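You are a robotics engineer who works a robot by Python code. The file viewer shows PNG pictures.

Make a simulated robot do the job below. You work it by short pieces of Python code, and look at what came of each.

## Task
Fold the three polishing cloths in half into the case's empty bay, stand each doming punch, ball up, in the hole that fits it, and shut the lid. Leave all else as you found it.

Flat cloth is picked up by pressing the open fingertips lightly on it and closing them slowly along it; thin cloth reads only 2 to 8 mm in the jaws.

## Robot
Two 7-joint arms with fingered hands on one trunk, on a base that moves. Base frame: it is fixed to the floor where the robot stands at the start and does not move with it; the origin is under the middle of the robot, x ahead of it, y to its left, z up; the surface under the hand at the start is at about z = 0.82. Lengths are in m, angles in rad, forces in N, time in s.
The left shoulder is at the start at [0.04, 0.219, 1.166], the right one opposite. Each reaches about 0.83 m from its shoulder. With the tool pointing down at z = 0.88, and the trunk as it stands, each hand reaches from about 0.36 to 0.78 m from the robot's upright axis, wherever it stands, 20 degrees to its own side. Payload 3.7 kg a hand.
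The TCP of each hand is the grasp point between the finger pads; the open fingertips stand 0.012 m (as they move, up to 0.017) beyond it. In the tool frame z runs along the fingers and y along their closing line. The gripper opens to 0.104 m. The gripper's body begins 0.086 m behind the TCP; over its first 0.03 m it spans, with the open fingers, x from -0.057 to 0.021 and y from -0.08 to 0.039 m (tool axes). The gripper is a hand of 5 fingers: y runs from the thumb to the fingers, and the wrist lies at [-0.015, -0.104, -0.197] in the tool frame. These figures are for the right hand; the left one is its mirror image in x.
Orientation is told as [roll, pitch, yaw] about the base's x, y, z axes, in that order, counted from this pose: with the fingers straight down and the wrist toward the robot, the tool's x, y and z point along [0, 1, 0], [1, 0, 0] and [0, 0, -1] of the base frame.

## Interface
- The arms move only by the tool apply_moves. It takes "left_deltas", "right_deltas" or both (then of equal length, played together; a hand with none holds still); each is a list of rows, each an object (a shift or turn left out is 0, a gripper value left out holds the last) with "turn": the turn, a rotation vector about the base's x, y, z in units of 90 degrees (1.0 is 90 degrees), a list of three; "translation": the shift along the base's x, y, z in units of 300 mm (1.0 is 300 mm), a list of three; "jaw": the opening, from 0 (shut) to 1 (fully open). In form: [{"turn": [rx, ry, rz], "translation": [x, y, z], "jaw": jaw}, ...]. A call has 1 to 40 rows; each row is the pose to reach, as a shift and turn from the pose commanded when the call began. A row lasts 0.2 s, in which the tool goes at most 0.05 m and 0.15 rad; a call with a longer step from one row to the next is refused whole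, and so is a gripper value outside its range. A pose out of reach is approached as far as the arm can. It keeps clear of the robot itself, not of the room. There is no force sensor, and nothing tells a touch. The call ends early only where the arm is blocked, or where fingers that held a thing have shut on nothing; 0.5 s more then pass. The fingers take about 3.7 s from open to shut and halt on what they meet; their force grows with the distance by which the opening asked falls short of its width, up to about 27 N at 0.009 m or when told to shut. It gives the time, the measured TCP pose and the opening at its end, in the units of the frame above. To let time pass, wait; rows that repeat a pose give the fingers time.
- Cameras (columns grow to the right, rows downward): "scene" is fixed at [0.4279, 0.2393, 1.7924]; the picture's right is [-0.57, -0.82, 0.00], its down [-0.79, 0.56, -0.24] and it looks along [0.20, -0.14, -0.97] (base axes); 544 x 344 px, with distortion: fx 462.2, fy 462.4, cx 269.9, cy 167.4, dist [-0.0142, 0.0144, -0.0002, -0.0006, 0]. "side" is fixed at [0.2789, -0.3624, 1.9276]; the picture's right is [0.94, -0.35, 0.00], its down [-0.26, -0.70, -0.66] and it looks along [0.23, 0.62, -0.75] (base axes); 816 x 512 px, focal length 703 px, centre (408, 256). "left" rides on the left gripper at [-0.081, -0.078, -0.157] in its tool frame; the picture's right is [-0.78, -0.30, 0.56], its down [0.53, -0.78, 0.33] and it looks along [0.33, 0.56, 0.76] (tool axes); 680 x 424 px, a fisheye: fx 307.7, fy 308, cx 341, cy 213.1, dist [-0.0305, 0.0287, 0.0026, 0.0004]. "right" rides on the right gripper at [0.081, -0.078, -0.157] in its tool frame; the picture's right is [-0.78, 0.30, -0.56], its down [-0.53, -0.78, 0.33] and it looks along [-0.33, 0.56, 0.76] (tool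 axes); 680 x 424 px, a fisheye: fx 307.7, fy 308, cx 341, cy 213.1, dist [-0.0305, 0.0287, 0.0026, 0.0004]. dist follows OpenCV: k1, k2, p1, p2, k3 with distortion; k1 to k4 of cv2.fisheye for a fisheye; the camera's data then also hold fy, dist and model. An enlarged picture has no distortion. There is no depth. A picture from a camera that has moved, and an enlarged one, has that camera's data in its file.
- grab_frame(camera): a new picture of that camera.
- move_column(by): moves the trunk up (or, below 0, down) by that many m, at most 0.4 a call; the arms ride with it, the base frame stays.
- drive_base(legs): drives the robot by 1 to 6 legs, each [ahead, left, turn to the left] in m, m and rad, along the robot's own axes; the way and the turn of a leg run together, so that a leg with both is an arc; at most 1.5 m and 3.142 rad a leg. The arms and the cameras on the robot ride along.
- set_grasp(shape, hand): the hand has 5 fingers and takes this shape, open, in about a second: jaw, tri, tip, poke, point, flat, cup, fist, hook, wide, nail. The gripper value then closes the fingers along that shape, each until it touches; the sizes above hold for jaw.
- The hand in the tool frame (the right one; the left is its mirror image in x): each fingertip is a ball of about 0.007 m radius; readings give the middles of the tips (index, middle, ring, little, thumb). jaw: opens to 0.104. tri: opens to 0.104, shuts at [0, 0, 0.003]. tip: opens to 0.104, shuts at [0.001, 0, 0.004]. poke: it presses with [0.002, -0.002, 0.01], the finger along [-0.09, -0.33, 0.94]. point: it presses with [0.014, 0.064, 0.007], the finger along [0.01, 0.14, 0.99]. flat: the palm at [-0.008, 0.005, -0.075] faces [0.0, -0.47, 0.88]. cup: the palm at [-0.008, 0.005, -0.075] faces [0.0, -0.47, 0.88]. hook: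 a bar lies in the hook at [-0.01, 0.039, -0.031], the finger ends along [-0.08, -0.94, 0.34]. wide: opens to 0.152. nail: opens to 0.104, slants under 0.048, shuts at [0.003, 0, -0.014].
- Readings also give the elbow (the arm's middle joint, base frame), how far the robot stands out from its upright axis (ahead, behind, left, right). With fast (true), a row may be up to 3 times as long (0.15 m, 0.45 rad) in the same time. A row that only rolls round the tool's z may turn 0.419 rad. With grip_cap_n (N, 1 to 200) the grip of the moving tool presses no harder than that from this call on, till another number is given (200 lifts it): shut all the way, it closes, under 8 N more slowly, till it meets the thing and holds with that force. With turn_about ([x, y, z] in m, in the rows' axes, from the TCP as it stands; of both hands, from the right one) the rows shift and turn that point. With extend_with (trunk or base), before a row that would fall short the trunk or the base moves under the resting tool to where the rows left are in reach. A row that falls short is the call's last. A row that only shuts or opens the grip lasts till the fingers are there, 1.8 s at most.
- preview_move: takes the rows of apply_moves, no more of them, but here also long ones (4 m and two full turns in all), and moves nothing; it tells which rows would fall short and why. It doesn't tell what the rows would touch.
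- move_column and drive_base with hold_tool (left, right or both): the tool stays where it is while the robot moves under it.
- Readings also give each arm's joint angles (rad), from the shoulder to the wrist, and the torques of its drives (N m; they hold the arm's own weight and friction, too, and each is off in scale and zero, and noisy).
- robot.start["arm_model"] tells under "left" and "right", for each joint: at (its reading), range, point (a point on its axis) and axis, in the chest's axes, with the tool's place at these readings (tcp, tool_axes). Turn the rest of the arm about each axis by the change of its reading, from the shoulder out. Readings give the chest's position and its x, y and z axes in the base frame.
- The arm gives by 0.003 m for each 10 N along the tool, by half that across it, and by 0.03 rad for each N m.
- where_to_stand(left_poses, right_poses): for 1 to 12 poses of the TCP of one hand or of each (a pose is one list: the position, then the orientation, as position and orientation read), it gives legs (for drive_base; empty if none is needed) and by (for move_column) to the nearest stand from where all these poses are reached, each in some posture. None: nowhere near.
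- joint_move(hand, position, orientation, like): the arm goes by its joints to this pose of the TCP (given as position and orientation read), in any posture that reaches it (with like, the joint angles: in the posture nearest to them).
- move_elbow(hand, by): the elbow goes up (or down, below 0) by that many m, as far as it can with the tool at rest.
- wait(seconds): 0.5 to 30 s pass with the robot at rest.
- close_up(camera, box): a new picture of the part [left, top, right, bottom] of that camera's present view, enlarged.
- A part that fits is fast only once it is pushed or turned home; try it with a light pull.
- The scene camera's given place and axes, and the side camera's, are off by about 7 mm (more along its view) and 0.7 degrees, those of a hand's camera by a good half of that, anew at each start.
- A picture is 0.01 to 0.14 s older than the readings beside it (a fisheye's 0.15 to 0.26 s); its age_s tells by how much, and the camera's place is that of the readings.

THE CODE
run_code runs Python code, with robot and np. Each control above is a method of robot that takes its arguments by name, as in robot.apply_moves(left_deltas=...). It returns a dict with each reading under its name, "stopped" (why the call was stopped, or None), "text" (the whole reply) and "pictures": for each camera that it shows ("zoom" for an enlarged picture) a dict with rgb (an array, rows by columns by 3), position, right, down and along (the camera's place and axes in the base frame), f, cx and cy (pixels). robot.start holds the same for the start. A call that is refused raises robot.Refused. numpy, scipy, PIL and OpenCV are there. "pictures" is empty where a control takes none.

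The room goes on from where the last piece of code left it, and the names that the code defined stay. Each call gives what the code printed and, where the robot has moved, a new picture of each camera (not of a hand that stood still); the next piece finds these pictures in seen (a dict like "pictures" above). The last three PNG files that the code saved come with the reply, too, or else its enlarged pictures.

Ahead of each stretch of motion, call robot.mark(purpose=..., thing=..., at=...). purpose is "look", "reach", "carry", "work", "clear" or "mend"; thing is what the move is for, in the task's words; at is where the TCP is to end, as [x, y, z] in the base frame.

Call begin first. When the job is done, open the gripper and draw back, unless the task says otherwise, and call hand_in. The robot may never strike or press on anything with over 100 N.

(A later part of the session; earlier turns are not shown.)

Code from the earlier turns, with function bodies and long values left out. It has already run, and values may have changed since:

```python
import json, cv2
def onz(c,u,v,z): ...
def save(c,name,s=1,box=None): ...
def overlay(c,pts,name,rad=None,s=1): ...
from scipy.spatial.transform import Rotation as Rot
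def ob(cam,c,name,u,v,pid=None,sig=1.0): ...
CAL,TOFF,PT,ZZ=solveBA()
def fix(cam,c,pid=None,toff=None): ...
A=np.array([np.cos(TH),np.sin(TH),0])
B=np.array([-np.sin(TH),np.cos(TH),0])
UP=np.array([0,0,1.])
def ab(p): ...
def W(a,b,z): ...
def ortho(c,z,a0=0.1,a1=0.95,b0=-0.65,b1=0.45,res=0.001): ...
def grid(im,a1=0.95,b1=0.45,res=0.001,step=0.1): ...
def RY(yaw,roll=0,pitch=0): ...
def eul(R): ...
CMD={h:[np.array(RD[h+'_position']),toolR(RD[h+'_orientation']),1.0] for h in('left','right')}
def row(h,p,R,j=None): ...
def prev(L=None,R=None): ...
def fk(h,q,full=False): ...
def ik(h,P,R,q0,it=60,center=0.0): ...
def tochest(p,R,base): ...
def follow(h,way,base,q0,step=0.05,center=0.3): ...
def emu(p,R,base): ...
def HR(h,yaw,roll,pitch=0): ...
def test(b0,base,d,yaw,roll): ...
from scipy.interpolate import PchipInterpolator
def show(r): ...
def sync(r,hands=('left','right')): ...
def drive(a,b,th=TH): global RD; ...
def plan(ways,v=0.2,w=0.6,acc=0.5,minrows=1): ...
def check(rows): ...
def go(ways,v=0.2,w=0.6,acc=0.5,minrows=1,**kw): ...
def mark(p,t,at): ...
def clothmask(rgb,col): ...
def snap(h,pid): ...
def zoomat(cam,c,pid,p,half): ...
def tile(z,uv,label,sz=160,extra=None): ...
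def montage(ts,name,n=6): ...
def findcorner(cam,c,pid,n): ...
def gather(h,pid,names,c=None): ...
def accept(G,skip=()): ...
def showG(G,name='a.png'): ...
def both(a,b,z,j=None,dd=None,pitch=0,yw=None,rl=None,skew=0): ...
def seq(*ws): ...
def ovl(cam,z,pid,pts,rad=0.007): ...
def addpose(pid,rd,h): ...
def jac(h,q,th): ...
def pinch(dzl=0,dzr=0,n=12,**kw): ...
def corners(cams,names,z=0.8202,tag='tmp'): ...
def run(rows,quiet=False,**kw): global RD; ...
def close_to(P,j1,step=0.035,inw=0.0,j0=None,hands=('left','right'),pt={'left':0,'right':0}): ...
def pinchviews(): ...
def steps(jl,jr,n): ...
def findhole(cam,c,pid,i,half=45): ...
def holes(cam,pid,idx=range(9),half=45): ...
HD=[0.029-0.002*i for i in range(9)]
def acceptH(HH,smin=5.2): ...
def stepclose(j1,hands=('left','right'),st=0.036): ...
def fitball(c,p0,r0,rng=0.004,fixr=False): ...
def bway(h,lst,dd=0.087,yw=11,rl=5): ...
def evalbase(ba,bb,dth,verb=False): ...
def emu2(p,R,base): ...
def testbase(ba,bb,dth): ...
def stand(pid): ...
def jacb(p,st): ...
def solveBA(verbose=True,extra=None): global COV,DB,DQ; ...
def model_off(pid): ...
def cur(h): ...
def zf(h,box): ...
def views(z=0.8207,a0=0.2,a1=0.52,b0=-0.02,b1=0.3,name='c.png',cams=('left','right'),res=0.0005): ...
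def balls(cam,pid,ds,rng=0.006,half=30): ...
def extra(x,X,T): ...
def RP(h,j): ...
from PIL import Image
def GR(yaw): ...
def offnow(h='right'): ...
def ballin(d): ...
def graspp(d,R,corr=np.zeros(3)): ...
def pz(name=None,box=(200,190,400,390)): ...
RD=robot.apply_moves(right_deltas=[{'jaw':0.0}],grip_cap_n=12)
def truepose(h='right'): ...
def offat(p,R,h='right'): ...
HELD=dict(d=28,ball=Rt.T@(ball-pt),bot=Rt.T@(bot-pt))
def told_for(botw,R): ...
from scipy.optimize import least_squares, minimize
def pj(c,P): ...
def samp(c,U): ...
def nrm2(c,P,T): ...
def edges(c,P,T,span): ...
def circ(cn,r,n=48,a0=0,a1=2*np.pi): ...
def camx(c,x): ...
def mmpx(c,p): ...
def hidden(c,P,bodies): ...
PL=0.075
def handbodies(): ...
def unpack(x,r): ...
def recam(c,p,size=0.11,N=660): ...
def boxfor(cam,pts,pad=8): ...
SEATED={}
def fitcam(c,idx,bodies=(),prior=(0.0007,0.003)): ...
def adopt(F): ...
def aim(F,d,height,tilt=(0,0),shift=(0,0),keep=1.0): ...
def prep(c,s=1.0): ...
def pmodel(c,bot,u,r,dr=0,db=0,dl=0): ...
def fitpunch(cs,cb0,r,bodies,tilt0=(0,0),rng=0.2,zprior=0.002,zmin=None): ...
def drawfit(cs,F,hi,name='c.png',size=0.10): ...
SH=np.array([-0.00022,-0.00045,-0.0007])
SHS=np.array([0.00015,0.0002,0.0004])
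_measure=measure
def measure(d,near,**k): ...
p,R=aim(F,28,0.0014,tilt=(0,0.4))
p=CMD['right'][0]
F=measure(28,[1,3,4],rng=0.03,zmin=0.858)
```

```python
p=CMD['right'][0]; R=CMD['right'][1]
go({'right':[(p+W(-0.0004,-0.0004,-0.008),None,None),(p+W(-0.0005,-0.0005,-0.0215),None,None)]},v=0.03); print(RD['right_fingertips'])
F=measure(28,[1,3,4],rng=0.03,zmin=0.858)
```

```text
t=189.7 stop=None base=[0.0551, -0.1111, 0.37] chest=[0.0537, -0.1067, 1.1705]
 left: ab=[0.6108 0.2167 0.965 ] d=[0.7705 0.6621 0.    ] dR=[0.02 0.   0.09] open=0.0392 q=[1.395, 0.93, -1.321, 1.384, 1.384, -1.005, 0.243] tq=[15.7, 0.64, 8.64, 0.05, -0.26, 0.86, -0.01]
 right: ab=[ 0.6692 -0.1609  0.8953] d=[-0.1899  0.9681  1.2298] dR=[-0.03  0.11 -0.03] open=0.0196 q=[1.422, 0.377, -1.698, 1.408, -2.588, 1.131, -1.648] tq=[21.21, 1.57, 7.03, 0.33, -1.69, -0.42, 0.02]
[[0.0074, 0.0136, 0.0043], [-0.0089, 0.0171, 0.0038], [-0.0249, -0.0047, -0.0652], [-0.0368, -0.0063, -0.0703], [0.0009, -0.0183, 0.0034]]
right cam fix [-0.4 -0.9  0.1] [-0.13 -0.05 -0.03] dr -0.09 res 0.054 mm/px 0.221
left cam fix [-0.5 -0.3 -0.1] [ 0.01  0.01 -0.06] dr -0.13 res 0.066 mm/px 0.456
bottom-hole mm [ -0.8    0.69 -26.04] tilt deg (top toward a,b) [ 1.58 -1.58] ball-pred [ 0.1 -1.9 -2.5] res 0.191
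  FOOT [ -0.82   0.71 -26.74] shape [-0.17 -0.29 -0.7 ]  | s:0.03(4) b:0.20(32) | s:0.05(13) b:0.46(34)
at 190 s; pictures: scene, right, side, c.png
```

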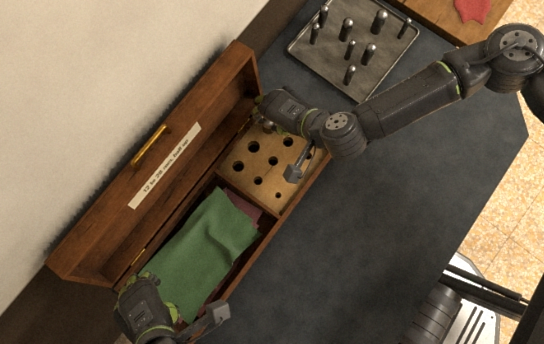

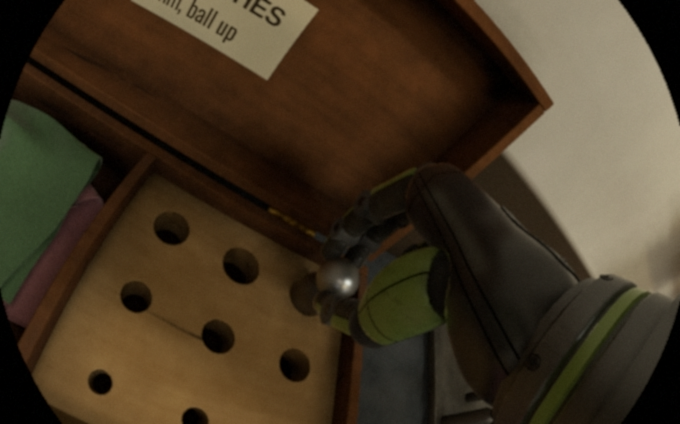

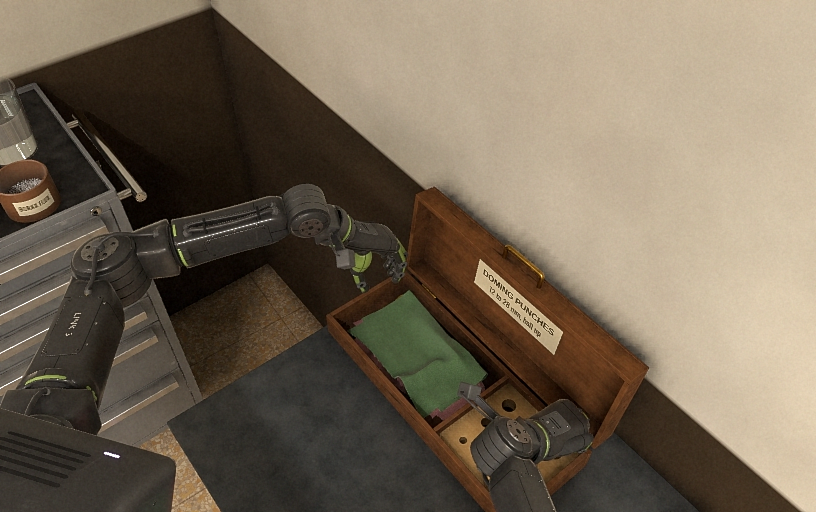

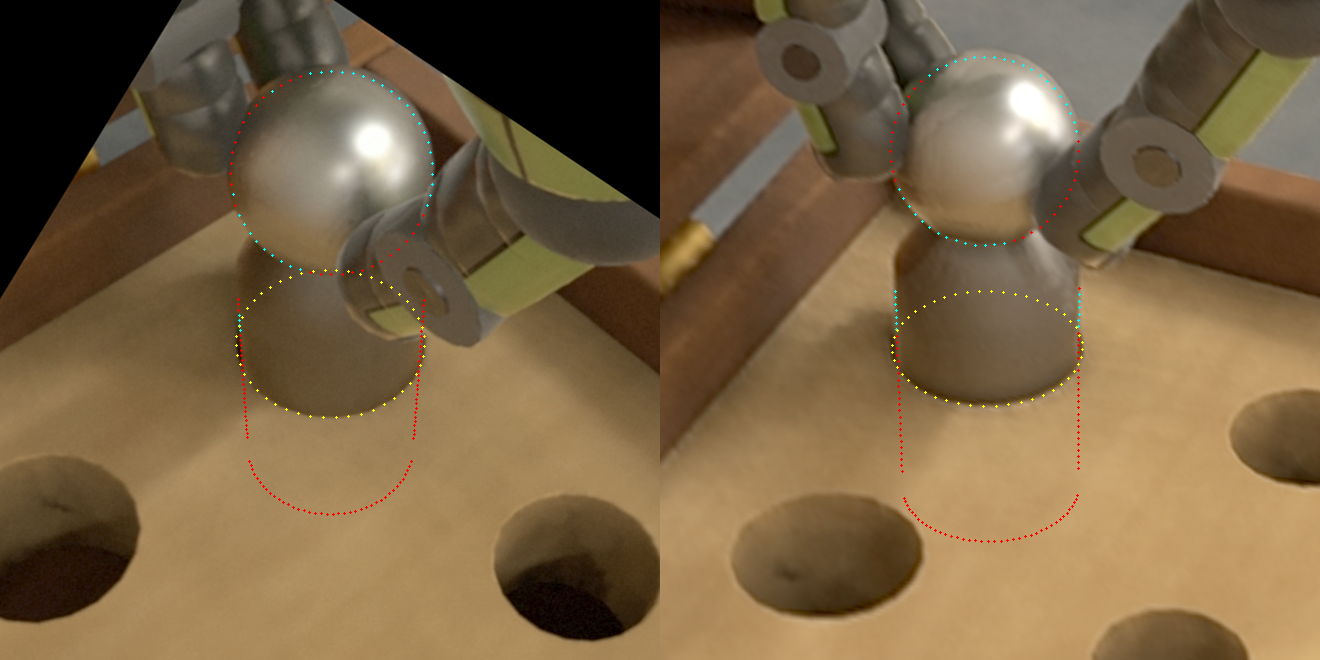

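```python
def graspp(d,R,corr):
    p=PT[f'ball{d}']+corr-R@ballin(d); o,q=offat(p,R); Rt=Rot.from_rotvec(o[3:]).as_matrix()@R
    return PT[f'ball{d}']+corr-Rt@ballin(d)-o[:3]
CORR=W(0.0003,0.0002,0)
def letgo(dp):
    mark('clear',f'{dp} mm doming punch',CMD['right'][0]+UP*0.04)
def nextpunch(dp,d,yaw,pitch,gap=0.009,relgap=0.005):
    p,R,_=CMD['right']; CMD['right'][2]=min(RD['right_opening']/0.104,1); j1=(dp/1000+relgap)/0.104; j2=(d/1000+gap)/0.104
    Rg=RY(yaw,0,pitch); pg=graspp(d,Rg,CORR); pa=ab(p); ga=ab(pg)
    Rm=lambda t:Rot.from_rotvec(t*Rot.from_matrix(Rg@R.T).as_rotvec()).as_matrix()@R
    am=min(pa[0],0.645)
    ways=[(p,R,j1),(W(pa[0],pa[1],0.921),R,j1),(W((pa[0]+am)/2,pa[1]-0.02,0.947),R,j1),(W(am,-0.26,0.958),Rm(0.3),(j1+j2)/2),(W(ga[0]*0.85+am*0.15,ga[1]+0.035,0.947),Rm(0.95),j2),(W(ga[0],ga[1],0.918),Rg,j2),(pg,Rg,j2)]
    rows=plan({'right':ways},v=0.2,w=0.6,acc=0.7)
    if not check(rows): raise RuntimeError('reach')
    n=next(i for i,x in enumerate(rows['right']) if x[0][2]>0.93)+1
    return rows,pg
rows,pg=nextpunch(28,26,-10,-4)
print(len(rows['right'])); print(np.array([np.r_[ab(x[0]),x[2]] for x in rows['right']]).round(4))
```

```text
17
[[ 0.6693 -0.1618  0.8941  0.1971]
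 [ 0.6693 -0.1618  0.8941  0.2231]
 [ 0.6693 -0.1618  0.8941  0.2664]
 [ 0.6693 -0.1618  0.8992  0.3173]
 [ 0.6645 -0.1684  0.9361  0.3173]
 [ 0.6527 -0.201   0.9522  0.3189]
 [ 0.6473 -0.2397  0.9573  0.3247]
 [ 0.6429 -0.2788  0.9579  0.3282]
 [ 0.6391 -0.318   0.9575  0.3306]
 [ 0.6357 -0.3572  0.9564  0.3327]
 [ 0.6326 -0.3965  0.9547  0.3345]
 [ 0.6296 -0.4356  0.9521  0.3358]
 [ 0.6263 -0.4747  0.9482  0.3365]
 [ 0.623  -0.5089  0.9346  0.3365]
 [ 0.622  -0.5194  0.9105  0.3365]
 [ 0.622  -0.5194  0.8939  0.3365]
 [ 0.622  -0.5194  0.8883  0.3365]]
at 190 s; pictures: scene, side
```

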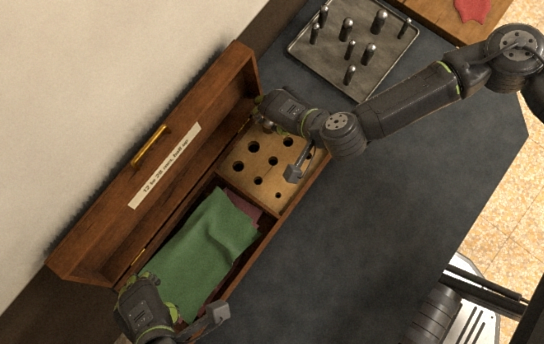

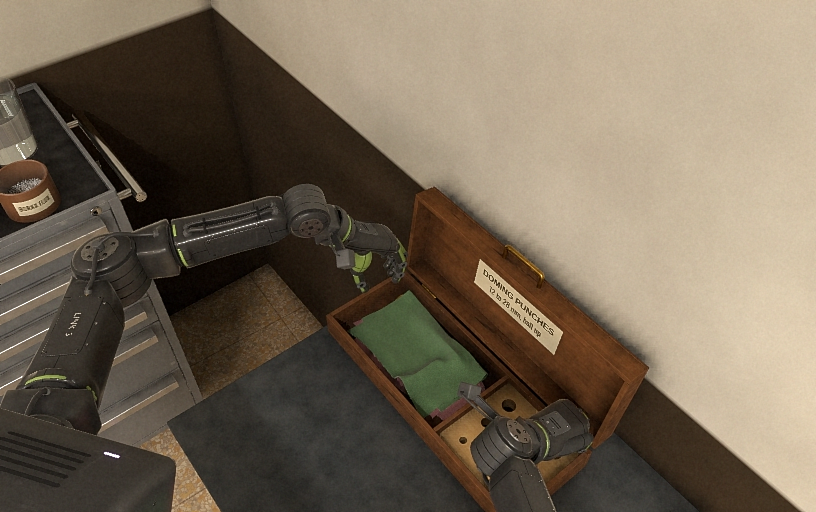

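```python
def plan2(h,ways,vf,w=0.6,acc=0.35):
    pts=[tuple(CMD[h])]
    for x in ways: pts.append((np.array(x[0]),x[1] if x[1] is not None else pts[-1][1],x[2] if x[2] is not None else pts[-1][2]))
    Y=np.array([np.r_[ab(p),Rot.from_matrix(R@CMD[h][1].T).as_rotvec(),j] for p,R,j in pts])
    ln=lambda y:np.maximum(np.linalg.norm(np.diff(y[:,:3],axis=0),axis=1),1e-6)
    s=np.r_[0,np.cumsum(ln(Y))]; Fp=PchipInterpolator(s,Y); ss=np.linspace(0,s[-1],600); y=Fp(ss); ds=ln(y)
    v=np.array([vf(q,t) for q,t in zip(y,ss/s[-1])]); 
    v[1:]=np.minimum(v[1:],w*ds/np.maximum(np.linalg.norm(np.diff(y[:,3:6],axis=0),axis=1),1e-9)); v[0]=v[-1]=0
    for i in range(1,len(v)): v[i]=min(v[i],np.sqrt(v[i-1]**2+2*acc*ds[i-1]))
    for i in range(len(v)-2,-1,-1): v[i]=min(v[i],np.sqrt(v[i+1]**2+2*acc*ds[i]))
    T=np.r_[0,np.cumsum(2*ds/(v[1:]+v[:-1]))]; N=int(np.ceil(T[-1]/0.2)); sk=np.interp(np.arange(1,N+1)/N*T[-1],T,ss)
    rows={h:[(W(*q[:3]),Rot.from_rotvec(q[3:6]).as_matrix()@CMD[h][1],float(np.clip(q[6],0,1))) for q in Fp(sk)]}
    if not check(rows): raise RuntimeError('not in reach')
    return rows
def release(dp,relgap=0.005):
    global RD
    mark('clear',f'{dp} mm doming punch',CMD['right'][0]); j=(dp/1000+relgap)/0.104
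    RD=robot.apply_moves(right_deltas=[{'jaw':float(j)}]); CMD['right'][2]=j; SEATED[dp]=1
    print('released',RD['stopped'],RD['right_opening'])
def reach(d,yaw,pitch,gap=0.009):
    p,R,j1=CMD['right']; j2=(d/1000+gap)/0.104
    if abs(j2-j1)*0.104<0.003: j2=j1
    Rg=RY(yaw,0,pitch); pg=graspp(d,Rg,CORR); pa=ab(p); ga=ab(pg)
    Rm=lambda t:Rot.from_rotvec(t*Rot.from_matrix(Rg@R.T).as_rotvec()).as_matrix()@R
    am=min(0.645,(pa[0]+ga[0])/2)
    ways=[(W(pa[0],pa[1],0.922),R,j1),(W((pa[0]*2+am)/3,pa[1]-0.02,0.947),R,j1),(W(am,-0.26,0.958),Rm(0.35),j2),(W(ga[0]*0.85+am*0.15,ga[1]+0.03,0.947),Rm(0.95),j2),(W(ga[0],ga[1],0.92),Rg,j2),(pg,Rg,j2)]
    rows=plan2('right',ways,lambda q,t:np.interp(q[2],[0.905,0.925,0.955],[0.05,0.075,0.235]))
    mark('reach',f'{d} mm doming punch',pg); run(rows); print(RD['right_fingertips'][:2],RD['right_fingertips'][4])
def ballcheck(d,name='a.png'):
    c=prep(zf('right',(280,215,400,335))); f=fitball(c,PT[f'ball{d}'],d/2000-0.0003,0.004,fixr=True); q=onz(c,*f['uv'],PT[f'ball{d}'][2]); pt,Rt=truepose()
    print('ball vs map',(ab(q-PT[f'ball{d}'])*1000).round(1),'in tool',(Rt.T@(q-pt)*1000).round(1),'want',(ballin(d)*1000).round(1),'s',round(f['s'],1))
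    im=np.clip(255*(c['rgb']/255.)**0.65,0,255).astype('u1')
    for y,x in zip(*f['pix']): cv2.circle(im,(int(x),int(y)),1,(0,255,255),-1)
    save(im,name); return q
release(28)
if not RD['stopped']:
    reach(26,-10,-4); qb=ballcheck(26)
```

```text
released None 0.0336
t=195.5 stop=None base=[0.0551, -0.1111, 0.37] chest=[0.0532, -0.1085, 1.1724]
 left: ab=[0.6106 0.2152 0.9654] d=[ 0.6282 -0.7626  0.4   ] dR=[0.07 0.01 0.09] open=0.0392 q=[1.391, 0.927, -1.321, 1.379, 1.384, -1.002, 0.239] tq=[15.73, 0.35, 8.6, 0.15, -0.24, 0.84, 0.01]
 right: ab=[ 0.6216 -0.5184  0.8889] d=[-0.4013  0.9393  0.5871] dR=[-0.1  -0.08  0.21] open=0.0336 q=[1.436, 1.14, -1.686, 1.485, -2.154, 0.775, -2.274] tq=[13.87, 3.13, 6.52, 0.6, -0.76, -0.52, 0.08]
[[0.0083, 0.0242, 0.0038], [-0.0084, 0.024, 0.0046]] [0.0, -0.0246, 0.0032]
ball vs map [0.1 0.2 0. ] in tool [-0.9  0.8  3.7] want [0.  0.6 3. ] s 4.4
at 196 s; pictures: scene, right, side, a.png
```

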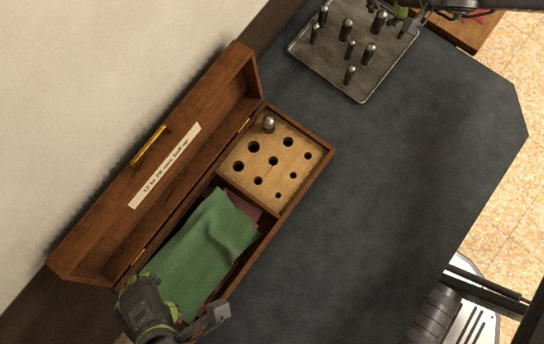

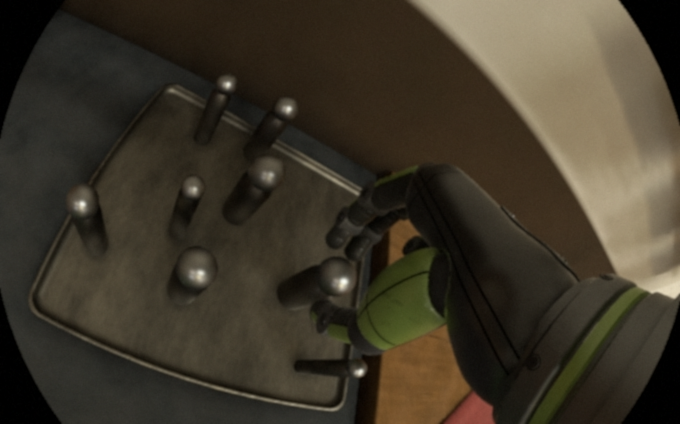

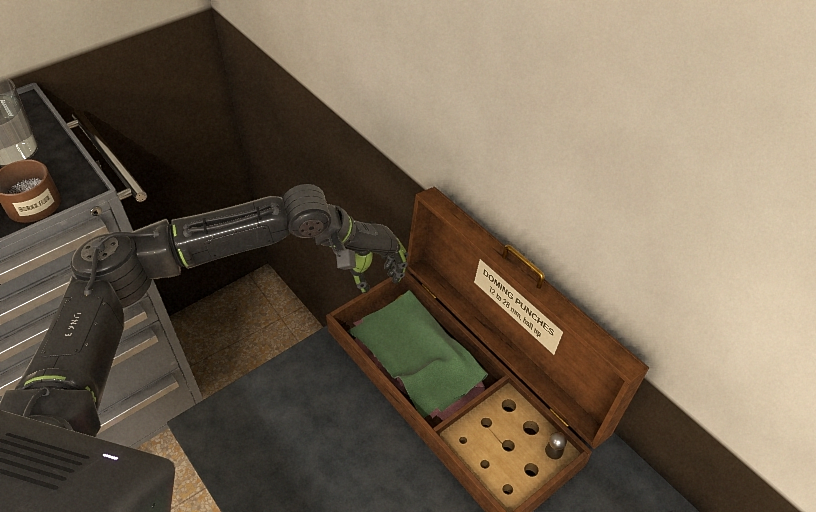

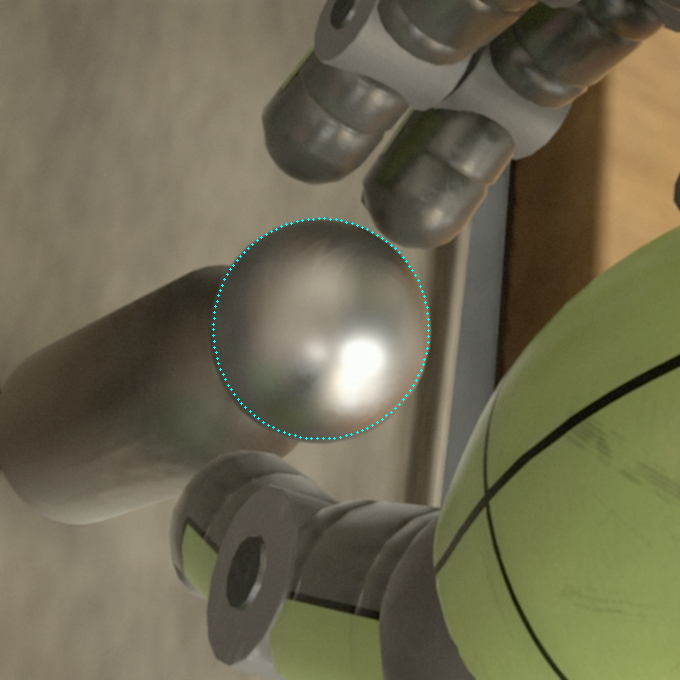

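```python
def grip(d,qb,force):
    global RD,HELD
    pt,Rt=truepose(); bot=qb.copy(); bot[2]=0.8234+0.0007
    RD=robot.apply_moves(right_deltas=[{'jaw':0.0}],grip_cap_n=force); CMD['right'][2]=0.0
    HELD=dict(d=d,ball=Rt.T@(qb-pt),bot=Rt.T@(bot-pt),Rt=Rt)
    print('grip',RD['stopped'],RD['right_opening'],RD['right_fingertips'][:2],RD['right_fingertips'][4])
def carry(d,yaw,sag,drop,height=0.006):
    hi=(28-d)//2; R0_=CMD['right'][1]; p0=CMD['right'][0]; f0=ab(p0+R0_@HELD['bot']); ha=ab(PT[f'h{hi}']); off0=R0_@HELD['bot']
    # expected settling in the fingers: the punch rolls by sag degrees and sinks by drop
    M=Rot.from_rotvec([np.radians(sag),0,0]).as_matrix(); 
    if (M@(HELD['bot']-HELD['ball']))[1]>(HELD['bot']-HELD['ball'])[1]: M=M.T
    v=M@(HELD['bot']-HELD['ball']); HELD['ball']=HELD['ball']+[0,0,drop]; HELD['bot']=HELD['ball']+v
    R=RY(yaw,0,GP-sag); ph=told_for(PT[f'h{hi}']+UP*height,R)+W(0.0003,-0.0003,-0.0007); pa=ab(ph); p0a=ab(p0)
    Rm=lambda t:Rot.from_rotvec(t*Rot.from_matrix(R@R0_.T).as_rotvec()).as_matrix()@R0_
    zt=p0a[2]+0.098; am=min(0.645,(p0a[0]+pa[0])/2)
    ways=[(p0+UP*0.05,R0_,None),(W(p0a[0]*0.9+am*0.1,p0a[1]+0.012,p0a[2]+0.087),R0_,None),(W(am,(p0a[1]+pa[1])/2,zt+0.004),Rm(0.5),None),(W(pa[0]*0.7+am*0.3,pa[1]-0.016,pa[2]+0.056),Rm(0.95),None),(ph+UP*0.025,R,None),(ph,R,None)]
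    rows=plan2('right',ways,lambda q,t:np.interp(t,[0,0.03,0.15,0.3,0.7,0.85,0.95,1],[0.04,0.08,0.12,0.2,0.2,0.11,0.06,0.04]),acc=0.3)
    mark('carry',f'{d} mm doming punch',ph-UP*(height+0.024)); run(rows); print(RD['right_fingertips'][:2],RD['right_fingertips'][4])
_pm=pmodel
def fitpunch_vis_patch(): pass
src=None
_hidden=hidden
def pmodel(c,bot,u,r,dr=0,db=0,dl=0):
    P,T,K=_pm(c,bot,u,r,dr,db,dl)
    # the ball's lower arc lies against the neck: swap those points for upper ones
    o=c['position']; cb=bot+u*(PL-r); rb=r+db; d=cb-o; L=np.linalg.norm(d); d/=L; f1=np.cross(d,UP); f1/=np.linalg.norm(f1); f2=np.cross(d,f1)
    th=np.linspace(np.radians(150),np.radians(390),60)
    P[-60:]=cb-d*rb*rb/L+rb*np.sqrt(1-(rb/L)**2)*(np.outer(np.cos(th),f1)+np.outer(np.sin(th),f2)); T[-60:]=-np.outer(np.sin(th),f1)+np.outer(np.cos(th),f2)
    return P,T,K
GP=-4
grip(26,qb,12)
if not RD['stopped'] and RD['right_opening']>0.014:
    carry(26,0,5.0,0.002)
    F=measure(26,[2,3,4,5],rng=0.15)
```

```text
grip None 0.0184 [[0.0078, 0.0125, 0.0041], [-0.0086, 0.0165, 0.0042]] [0.0001, -0.0183, 0.0031]
t=202.8 stop=None base=[0.0551, -0.1111, 0.37] chest=[0.0536, -0.1062, 1.1693]
 left: ab=[0.6108 0.2167 0.9647] d=[ 0.7705  0.6621 -0.3   ] dR=[0.02 0.   0.09] open=0.0392 q=[1.396, 0.929, -1.321, 1.386, 1.384, -1.009, 0.243] tq=[15.8, 0.7, 8.59, 0.15, -0.24, 0.85, 0.03]
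 right: ab=[ 0.6675 -0.1107  0.9262] d=[-0.4437  0.8416  0.0664] dR=[-0.16 -0.05 -0.24] open=0.0172 q=[1.508, 0.246, -1.686, 1.29, -2.384, 1.143, -1.799] tq=[22.11, 2.11, 6.78, 0.49, -1.72, -0.44, 0.08]
[[0.0081, 0.0117, 0.0035], [-0.008, 0.0148, 0.0042]] [0.0001, -0.0183, 0.0031]
right cam fix [0.2 0.2 0.2] [ 0.02 -0.05  0.07] dr -0.09 res 0.033 mm/px 0.247
left cam fix [-0.6 -0.1  0.1] [-0.    0.02 -0.03] dr -0.15 res 0.066 mm/px 0.486
bottom-hole mm [ 4.57 -1.16  7.59] tilt deg (top toward a,b) [-4.99 -0.7 ] ball-pred [-0.5 -2.4  2.7] res 0.099
  FOOT [ 4.58 -1.15  7.39] shape [-0.22 -0.17 -0.2 ]  | s:0.06(42) r:0.05(30) b:0.18(36) | s:0.25(60) r:0.08(35) b:0.06(30)
at 203 s; pictures: scene, right, side, c.png
```

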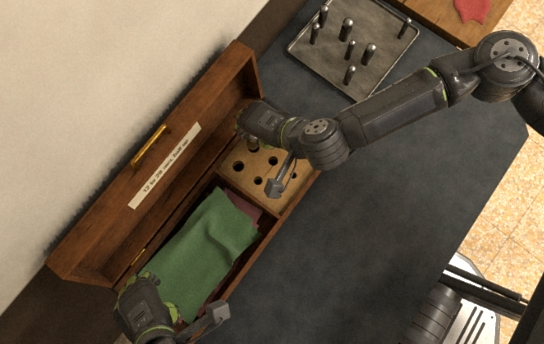

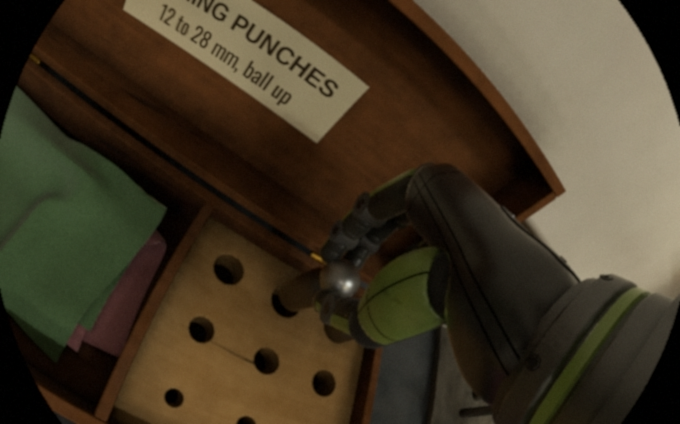

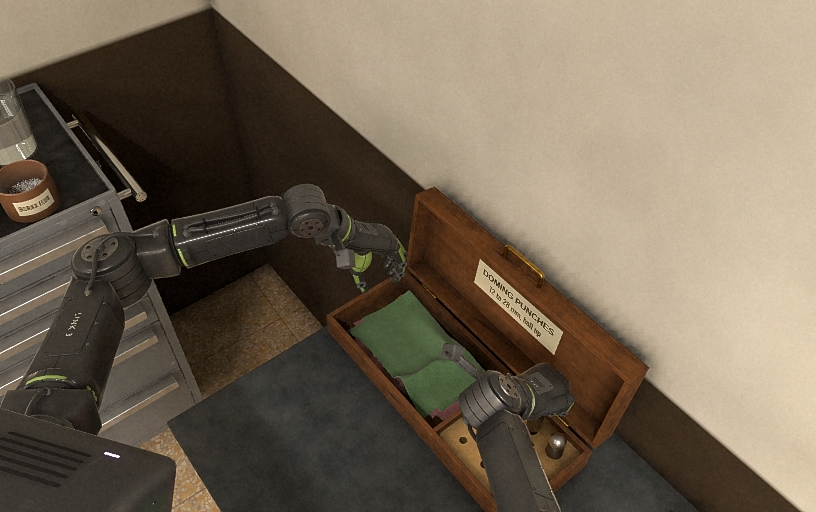

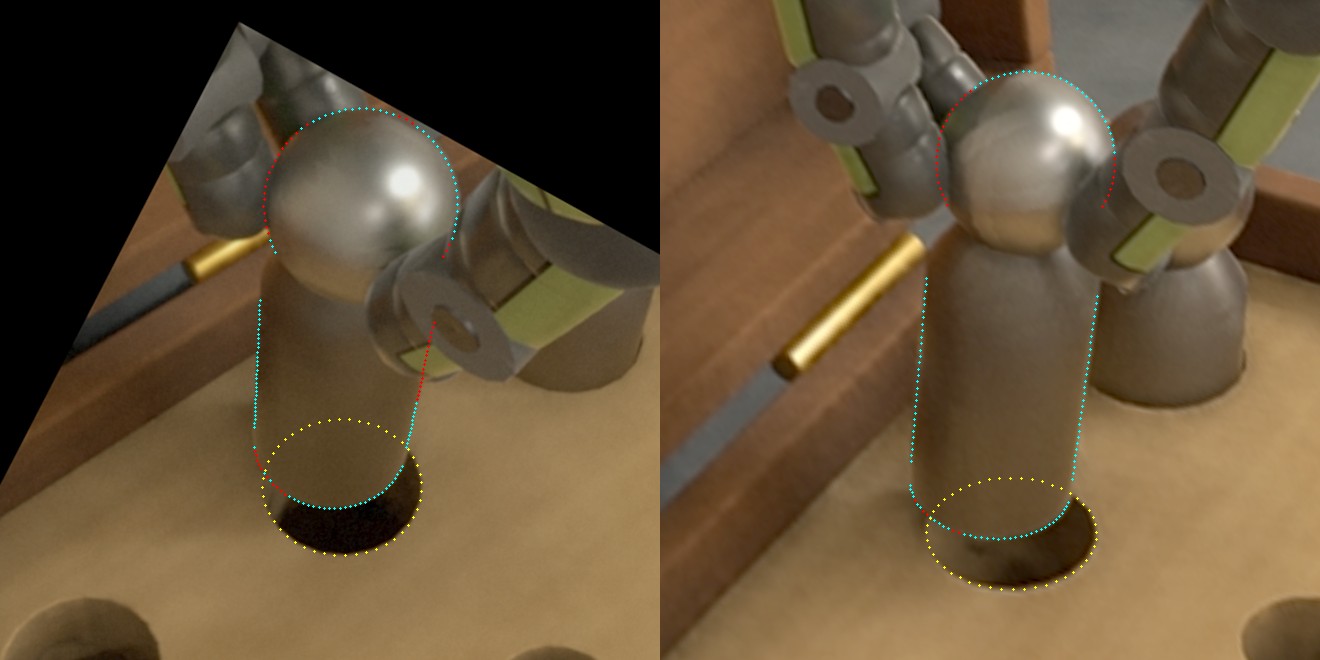

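```python
def adopt(F):
    pt,Rt=truepose(); HELD['ball']=Rt.T@(F['ball']-pt); HELD['bot']=Rt.T@(F['bot']-pt)
SH=np.array([-0.00022,-0.00025,-0.0003])
adopt(F)
p,R=aim(F,26,0.0026,keep=0.8); print(ab(p)-ab(CMD['right'][0]))
go({'right':[(p+UP*0.002,R,None),(p,R,None)]},v=0.03,w=0.25); print(RD['right_fingertips'][:2],RD['right_fingertips'][4])
F=measure(26,[2,3,4,5],rng=0.03)
```

```text
[ 0.0009  0.0021 -0.0043]
t=204.2 stop=None base=[0.0551, -0.1111, 0.37] chest=[0.0536, -0.1062, 1.1693]
 left: ab=[0.6107 0.2166 0.9648] d=[ 0.74    0.5668 -0.2   ] dR=[0.02 0.   0.09] open=0.0392 q=[1.396, 0.929, -1.321, 1.386, 1.384, -1.009, 0.244] tq=[15.76, 0.81, 8.62, 0.07, -0.22, 0.86, 0.0]
 right: ab=[ 0.6681 -0.1084  0.9221] d=[-0.7688  0.9577  0.2605] dR=[-0.05 -0.01 -0.15] open=0.0168 q=[1.511, 0.206, -1.665, 1.189, -2.267, 1.148, -1.908] tq=[22.05, 2.5, 6.25, 0.34, -1.56, -0.52, 0.06]
[[0.0088, 0.0122, 0.0038], [-0.008, 0.0148, 0.0042]] [0.0001, -0.0183, 0.0031]
right cam fix [-0.1 -0.6  0.3] [-0.09 -0.07  0.  ] dr -0.09 res 0.033 mm/px 0.246
left cam fix [-0.6 -0.1  0. ] [ 0.01  0.03 -0.02] dr -0.15 res 0.063 mm/px 0.489
bottom-hole mm [ 0.   -1.24  3.65] tilt deg (top toward a,b) [-0.51  0.1 ] ball-pred [-0.2 -1.3  0.4] res 0.103
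  FOOT [ 0.   -1.24  3.44] shape [-0.19 -0.13 -0.21]  | s:0.06(39) r:0.06(40) b:0.13(41) | s:0.31(58) r:0.08(40) b:0.07(34)
at 204 s; pictures: scene, right, side, c.png
```

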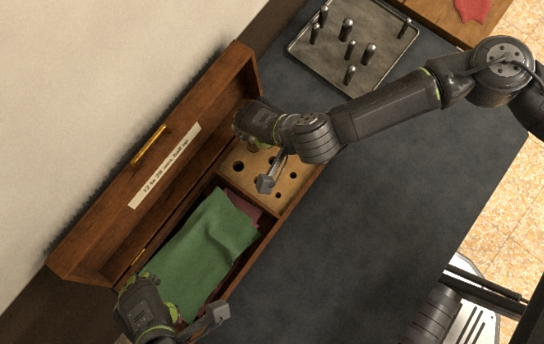

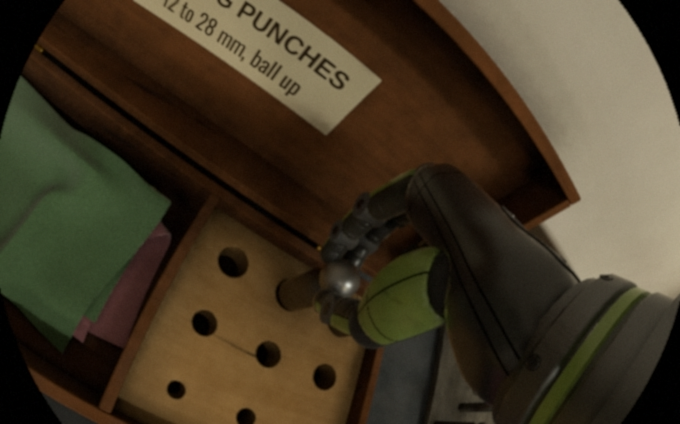

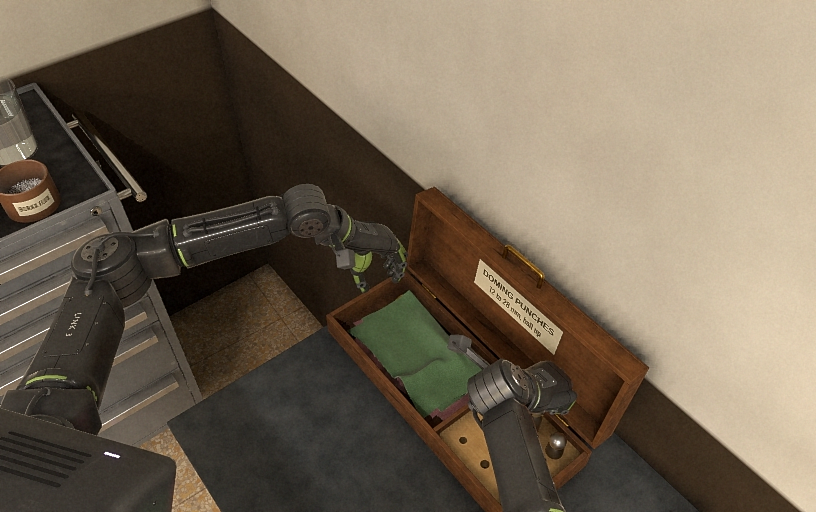

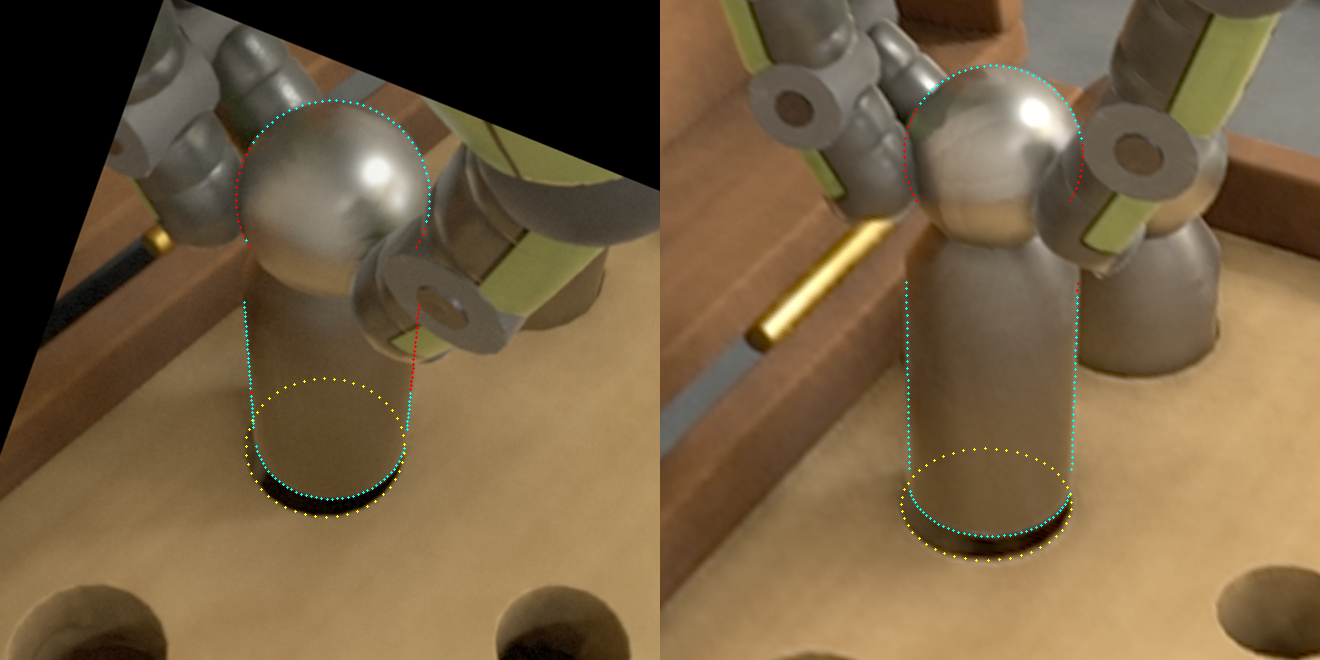

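```python
def enter(F,d,near,depth=0.004,extra=(0,0)):
    adopt(F); p=CMD['right'][0]; e=F['err']; l=W(-e[0]+extra[0],-e[1]+extra[1],0)
    go({'right':[(p+l*0.85-UP*max(e[2]-0.002,0.0002),None,None),(p+l-UP*max(e[2]-0.0008,0.0006),None,None),(p+l-UP*(e[2]+depth),None,None)]},v=0.01); print(RD['right_fingertips'][:2],RD['right_fingertips'][4])
    return measure(d,near,rng=0.03,zmin=0.858)
F=enter(F,26,[2,3,4,5])
```

```text
t=206.1 stop=None base=[0.0551, -0.1111, 0.37] chest=[0.0536, -0.1061, 1.1693]
 left: ab=[0.6108 0.2167 0.9647] d=[ 0.7705  0.6621 -0.3   ] dR=[0.02 0.   0.09] open=0.0392 q=[1.396, 0.929, -1.321, 1.386, 1.384, -1.009, 0.244] tq=[15.72, 0.6, 8.63, 0.12, -0.23, 0.85, 0.0]
 right: ab=[ 0.6689 -0.108   0.9145] d=[0.0203 0.2001 0.1029] dR=[-0.05 -0.01 -0.15] open=0.0168 q=[1.499, 0.199, -1.672, 1.178, -2.276, 1.136, -1.902] tq=[21.99, 1.41, 6.56, -0.17, -1.42, -0.51, 0.0]
[[0.0088, 0.0122, 0.0038], [-0.008, 0.0148, 0.0042]] [0.0001, -0.0183, 0.0031]
right cam fix [-0.6 -0.5  0.3] [-0.09  0.02  0.05] dr -0.09 res 0.037 mm/px 0.245
left cam fix [-0.6 -0.1  0.1] [-0.01  0.02 -0.05] dr -0.15 res 0.06 mm/px 0.503
bottom-hole mm [-0.55  0.69 -3.76] tilt deg (top toward a,b) [-0.31 -0.45] ball-pred [-1.1  0.9  0.2] res 0.096
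  FOOT [-0.55  0.69 -4.06] shape [-0.35 -0.19 -0.3 ]  | s:0.10(34) b:0.12(42) | s:0.13(50) b:0.04(34)
at 206 s; pictures: scene, right, side, c.png
```

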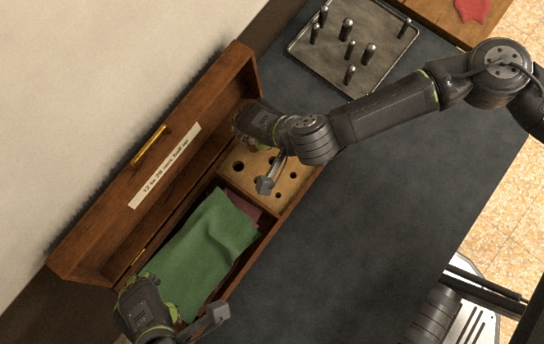

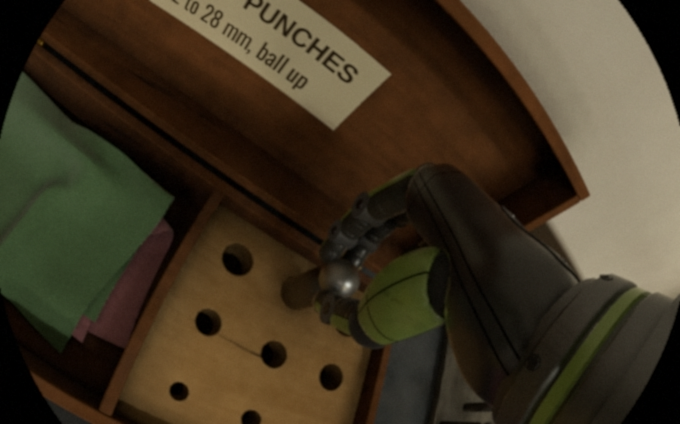

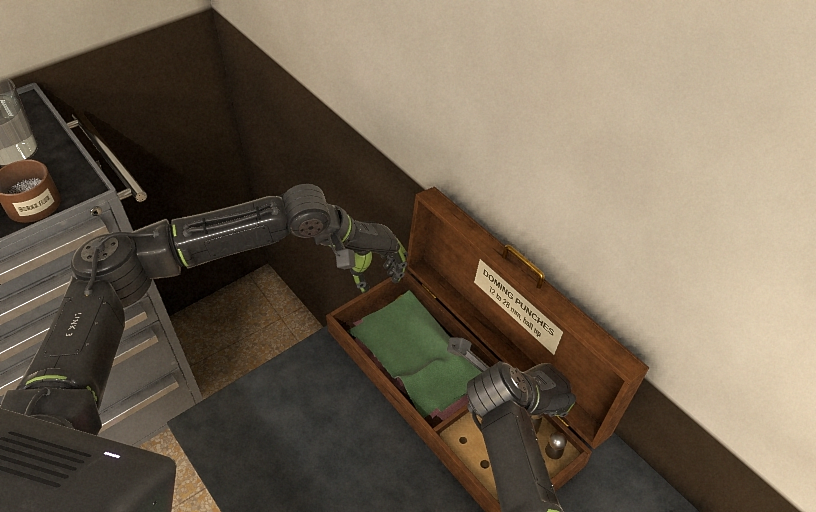

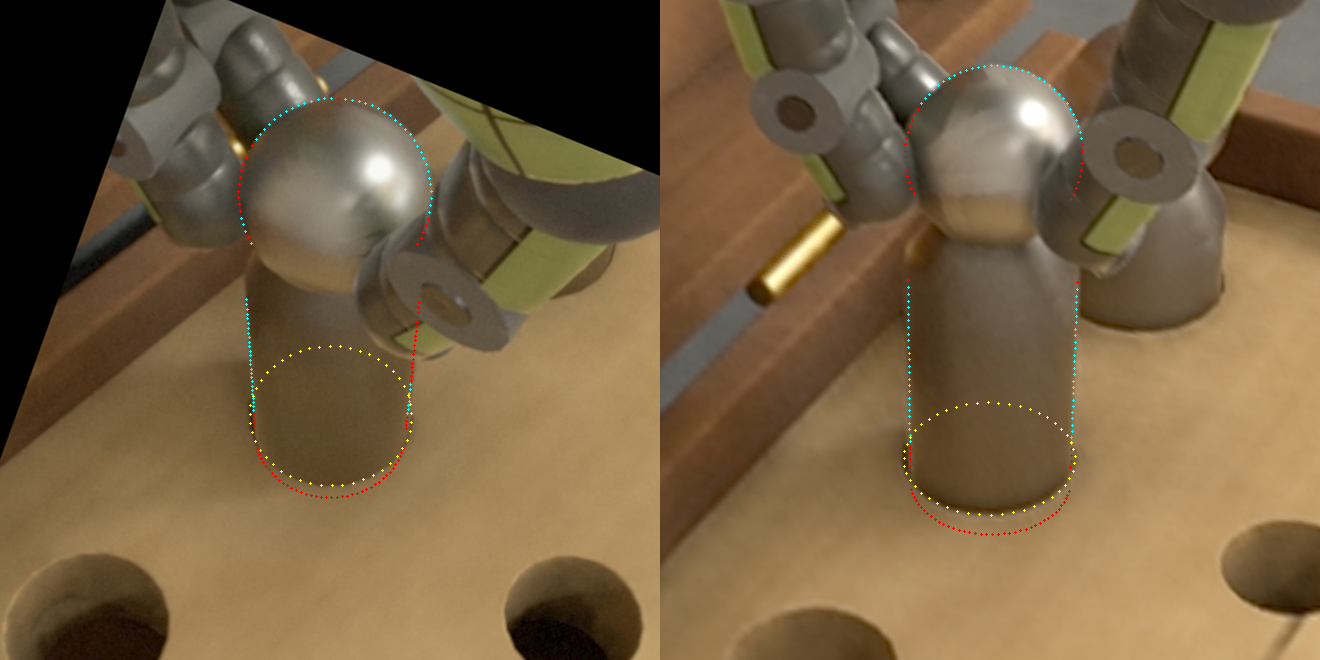

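```python
def seat(F,d,depth=0.024):
    p=CMD['right'][0]; bo=ab(F['ball']-PT[f'h{(28-d)//2}']); l=W(-bo[0],-bo[1],0)*0.6; dz=depth+F['err'][2]
    go({'right':[(p+l*0.8-UP*dz*0.4,None,None),(p+l-UP*dz,None,None)]},v=0.03,quiet=True); print('seat',RD['stopped'],RD['right_opening'],((ab(RD['right_position'])-ab(CMD['right'][0]))*1000).round(1),RD['right_joint torques'][0])
CORR=W(0.0005,-0.0005,-0.0003)
seat(F,26)
if not RD['stopped']:
    release(26)
    reach(24,-10,-6); GP=-6; qb=ballcheck(24)
```

```text
seat None 0.0172 [-0.8  0.5 -0.3] 22.24
released None 0.0316
t=213.2 stop=None base=[0.0551, -0.1111, 0.37] chest=[0.0533, -0.1082, 1.1693]
 left: ab=[0.6105 0.2153 0.9652] d=[ 0.533  -0.7321  0.2   ] dR=[0.07 0.01 0.09] open=0.0392 q=[1.396, 0.929, -1.319, 1.381, 1.386, -1.007, 0.241] tq=[15.77, 0.63, 8.57, 0.15, -0.25, 0.85, 0.01]
 right: ab=[ 0.6695 -0.4571  0.8896] d=[-0.339   0.2641  0.8809] dR=[-0.18  0.07  0.09] open=0.0316 q=[1.435, 0.941, -1.667, 1.375, -2.231, 0.826, -2.166] tq=[16.88, 3.09, 6.66, 0.24, -0.72, -0.48, 0.01]
[[0.0087, 0.0234, 0.0037], [-0.0079, 0.0224, 0.0042]] [-0.0001, -0.0241, 0.0029]
ball vs map [ 1.3 -0.4  0. ] in tool [0.  1.7 3.7] want [0.  0.6 3. ] s 3.7
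at 213 s; pictures: scene, right, side, a.png
```

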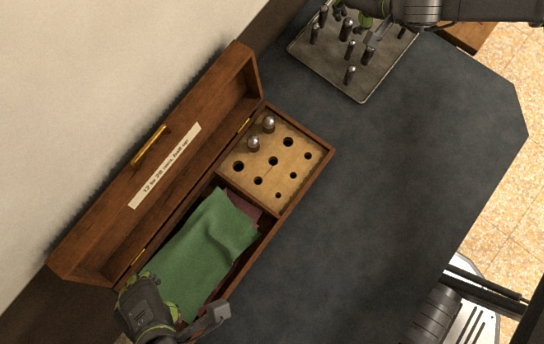

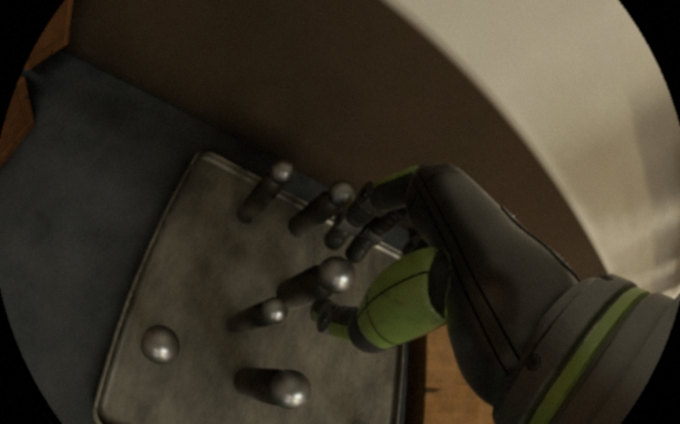

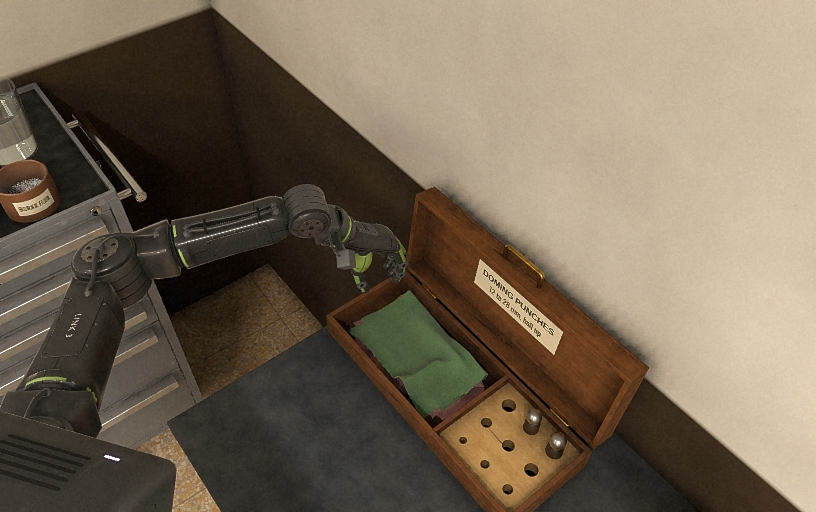

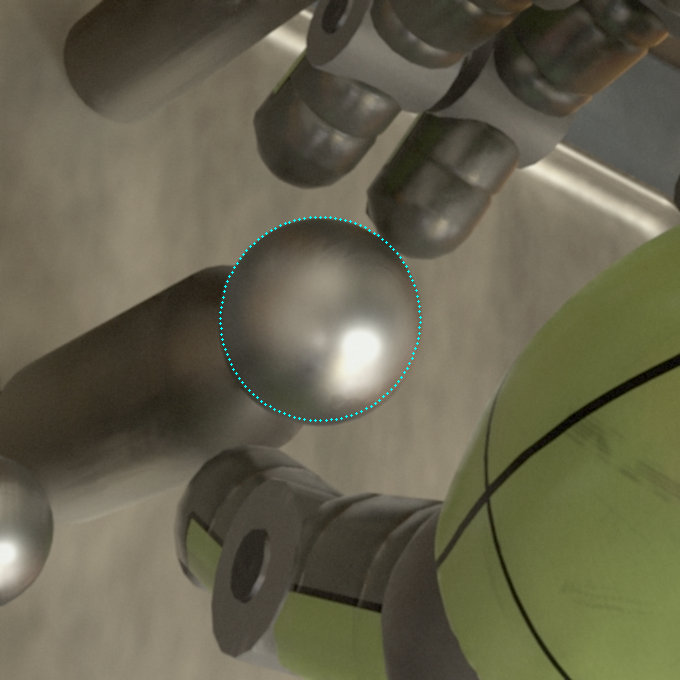

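```python
def take(d,qb,force,yaw,near,height=0.005):
    global RD
    grip(d,qb,force)
    if RD['stopped'] or RD['right_opening']<d/1000-0.0125: print('check grip'); return None
    if RD['right_opening']>d/1000-0.0062:
        RD=robot.wait(seconds=0.6); print('settled',RD['right_opening'])
    carry(d,yaw,0.0,0.0,height)
    return measure(d,near,rng=0.12)
F=take(24,qb,11,2,[4,5,7,8])
```

```text
grip None 0.0168 [[0.009, 0.0124, 0.0035], [-0.0088, 0.0138, 0.0029]] [0.0016, -0.0156, 0.0031]
t=220.1 stop=None base=[0.0551, -0.1111, 0.37] chest=[0.0535, -0.1059, 1.1694]
 left: ab=[0.6109 0.2166 0.9648] d=[ 0.8657  0.6315 -0.2   ] dR=[0.02 0.   0.09] open=0.0392 q=[1.398, 0.929, -1.321, 1.386, 1.384, -1.009, 0.244] tq=[15.82, 0.56, 8.61, 0.13, -0.24, 0.83, 0.03]
 right: ab=[ 0.667  -0.0583  0.9244] d=[-0.0256  1.2163  0.3781] dR=[-0.07  0.2  -0.09] open=0.016 q=[1.508, 0.086, -1.67, 1.1, -2.288, 1.124, -1.892] tq=[22.04, 2.23, 5.91, 0.52, -1.37, -0.54, -0.02]
[[0.0087, 0.0127, 0.0041], [-0.0096, 0.014, 0.0045]] [-0.0004, -0.0161, 0.0029]
right cam fix [-0.3 -0.   0.2] [-0.05  0.04  0.01] dr -0.04 res 0.038 mm/px 0.261
left cam fix [-0.4  0.   0. ] [-0.02  0.   -0.1 ] dr -0.11 res 0.043 mm/px 0.571
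bottom-hole mm [-0.38  0.27  4.2 ] tilt deg (top toward a,b) [-0.32 -1.55] ball-pred [-0.7 -2.2  0.2] res 0.098
  FOOT [-0.35  0.39 -0.05] shape [-0.03 -0.22 -4.26]  | s:0.08(45) r:0.08(40) b:0.12(37) | s:0.40(58) r:0.12(40) b:0.04(31)
at 220 s; pictures: scene, right, side, c.png
```

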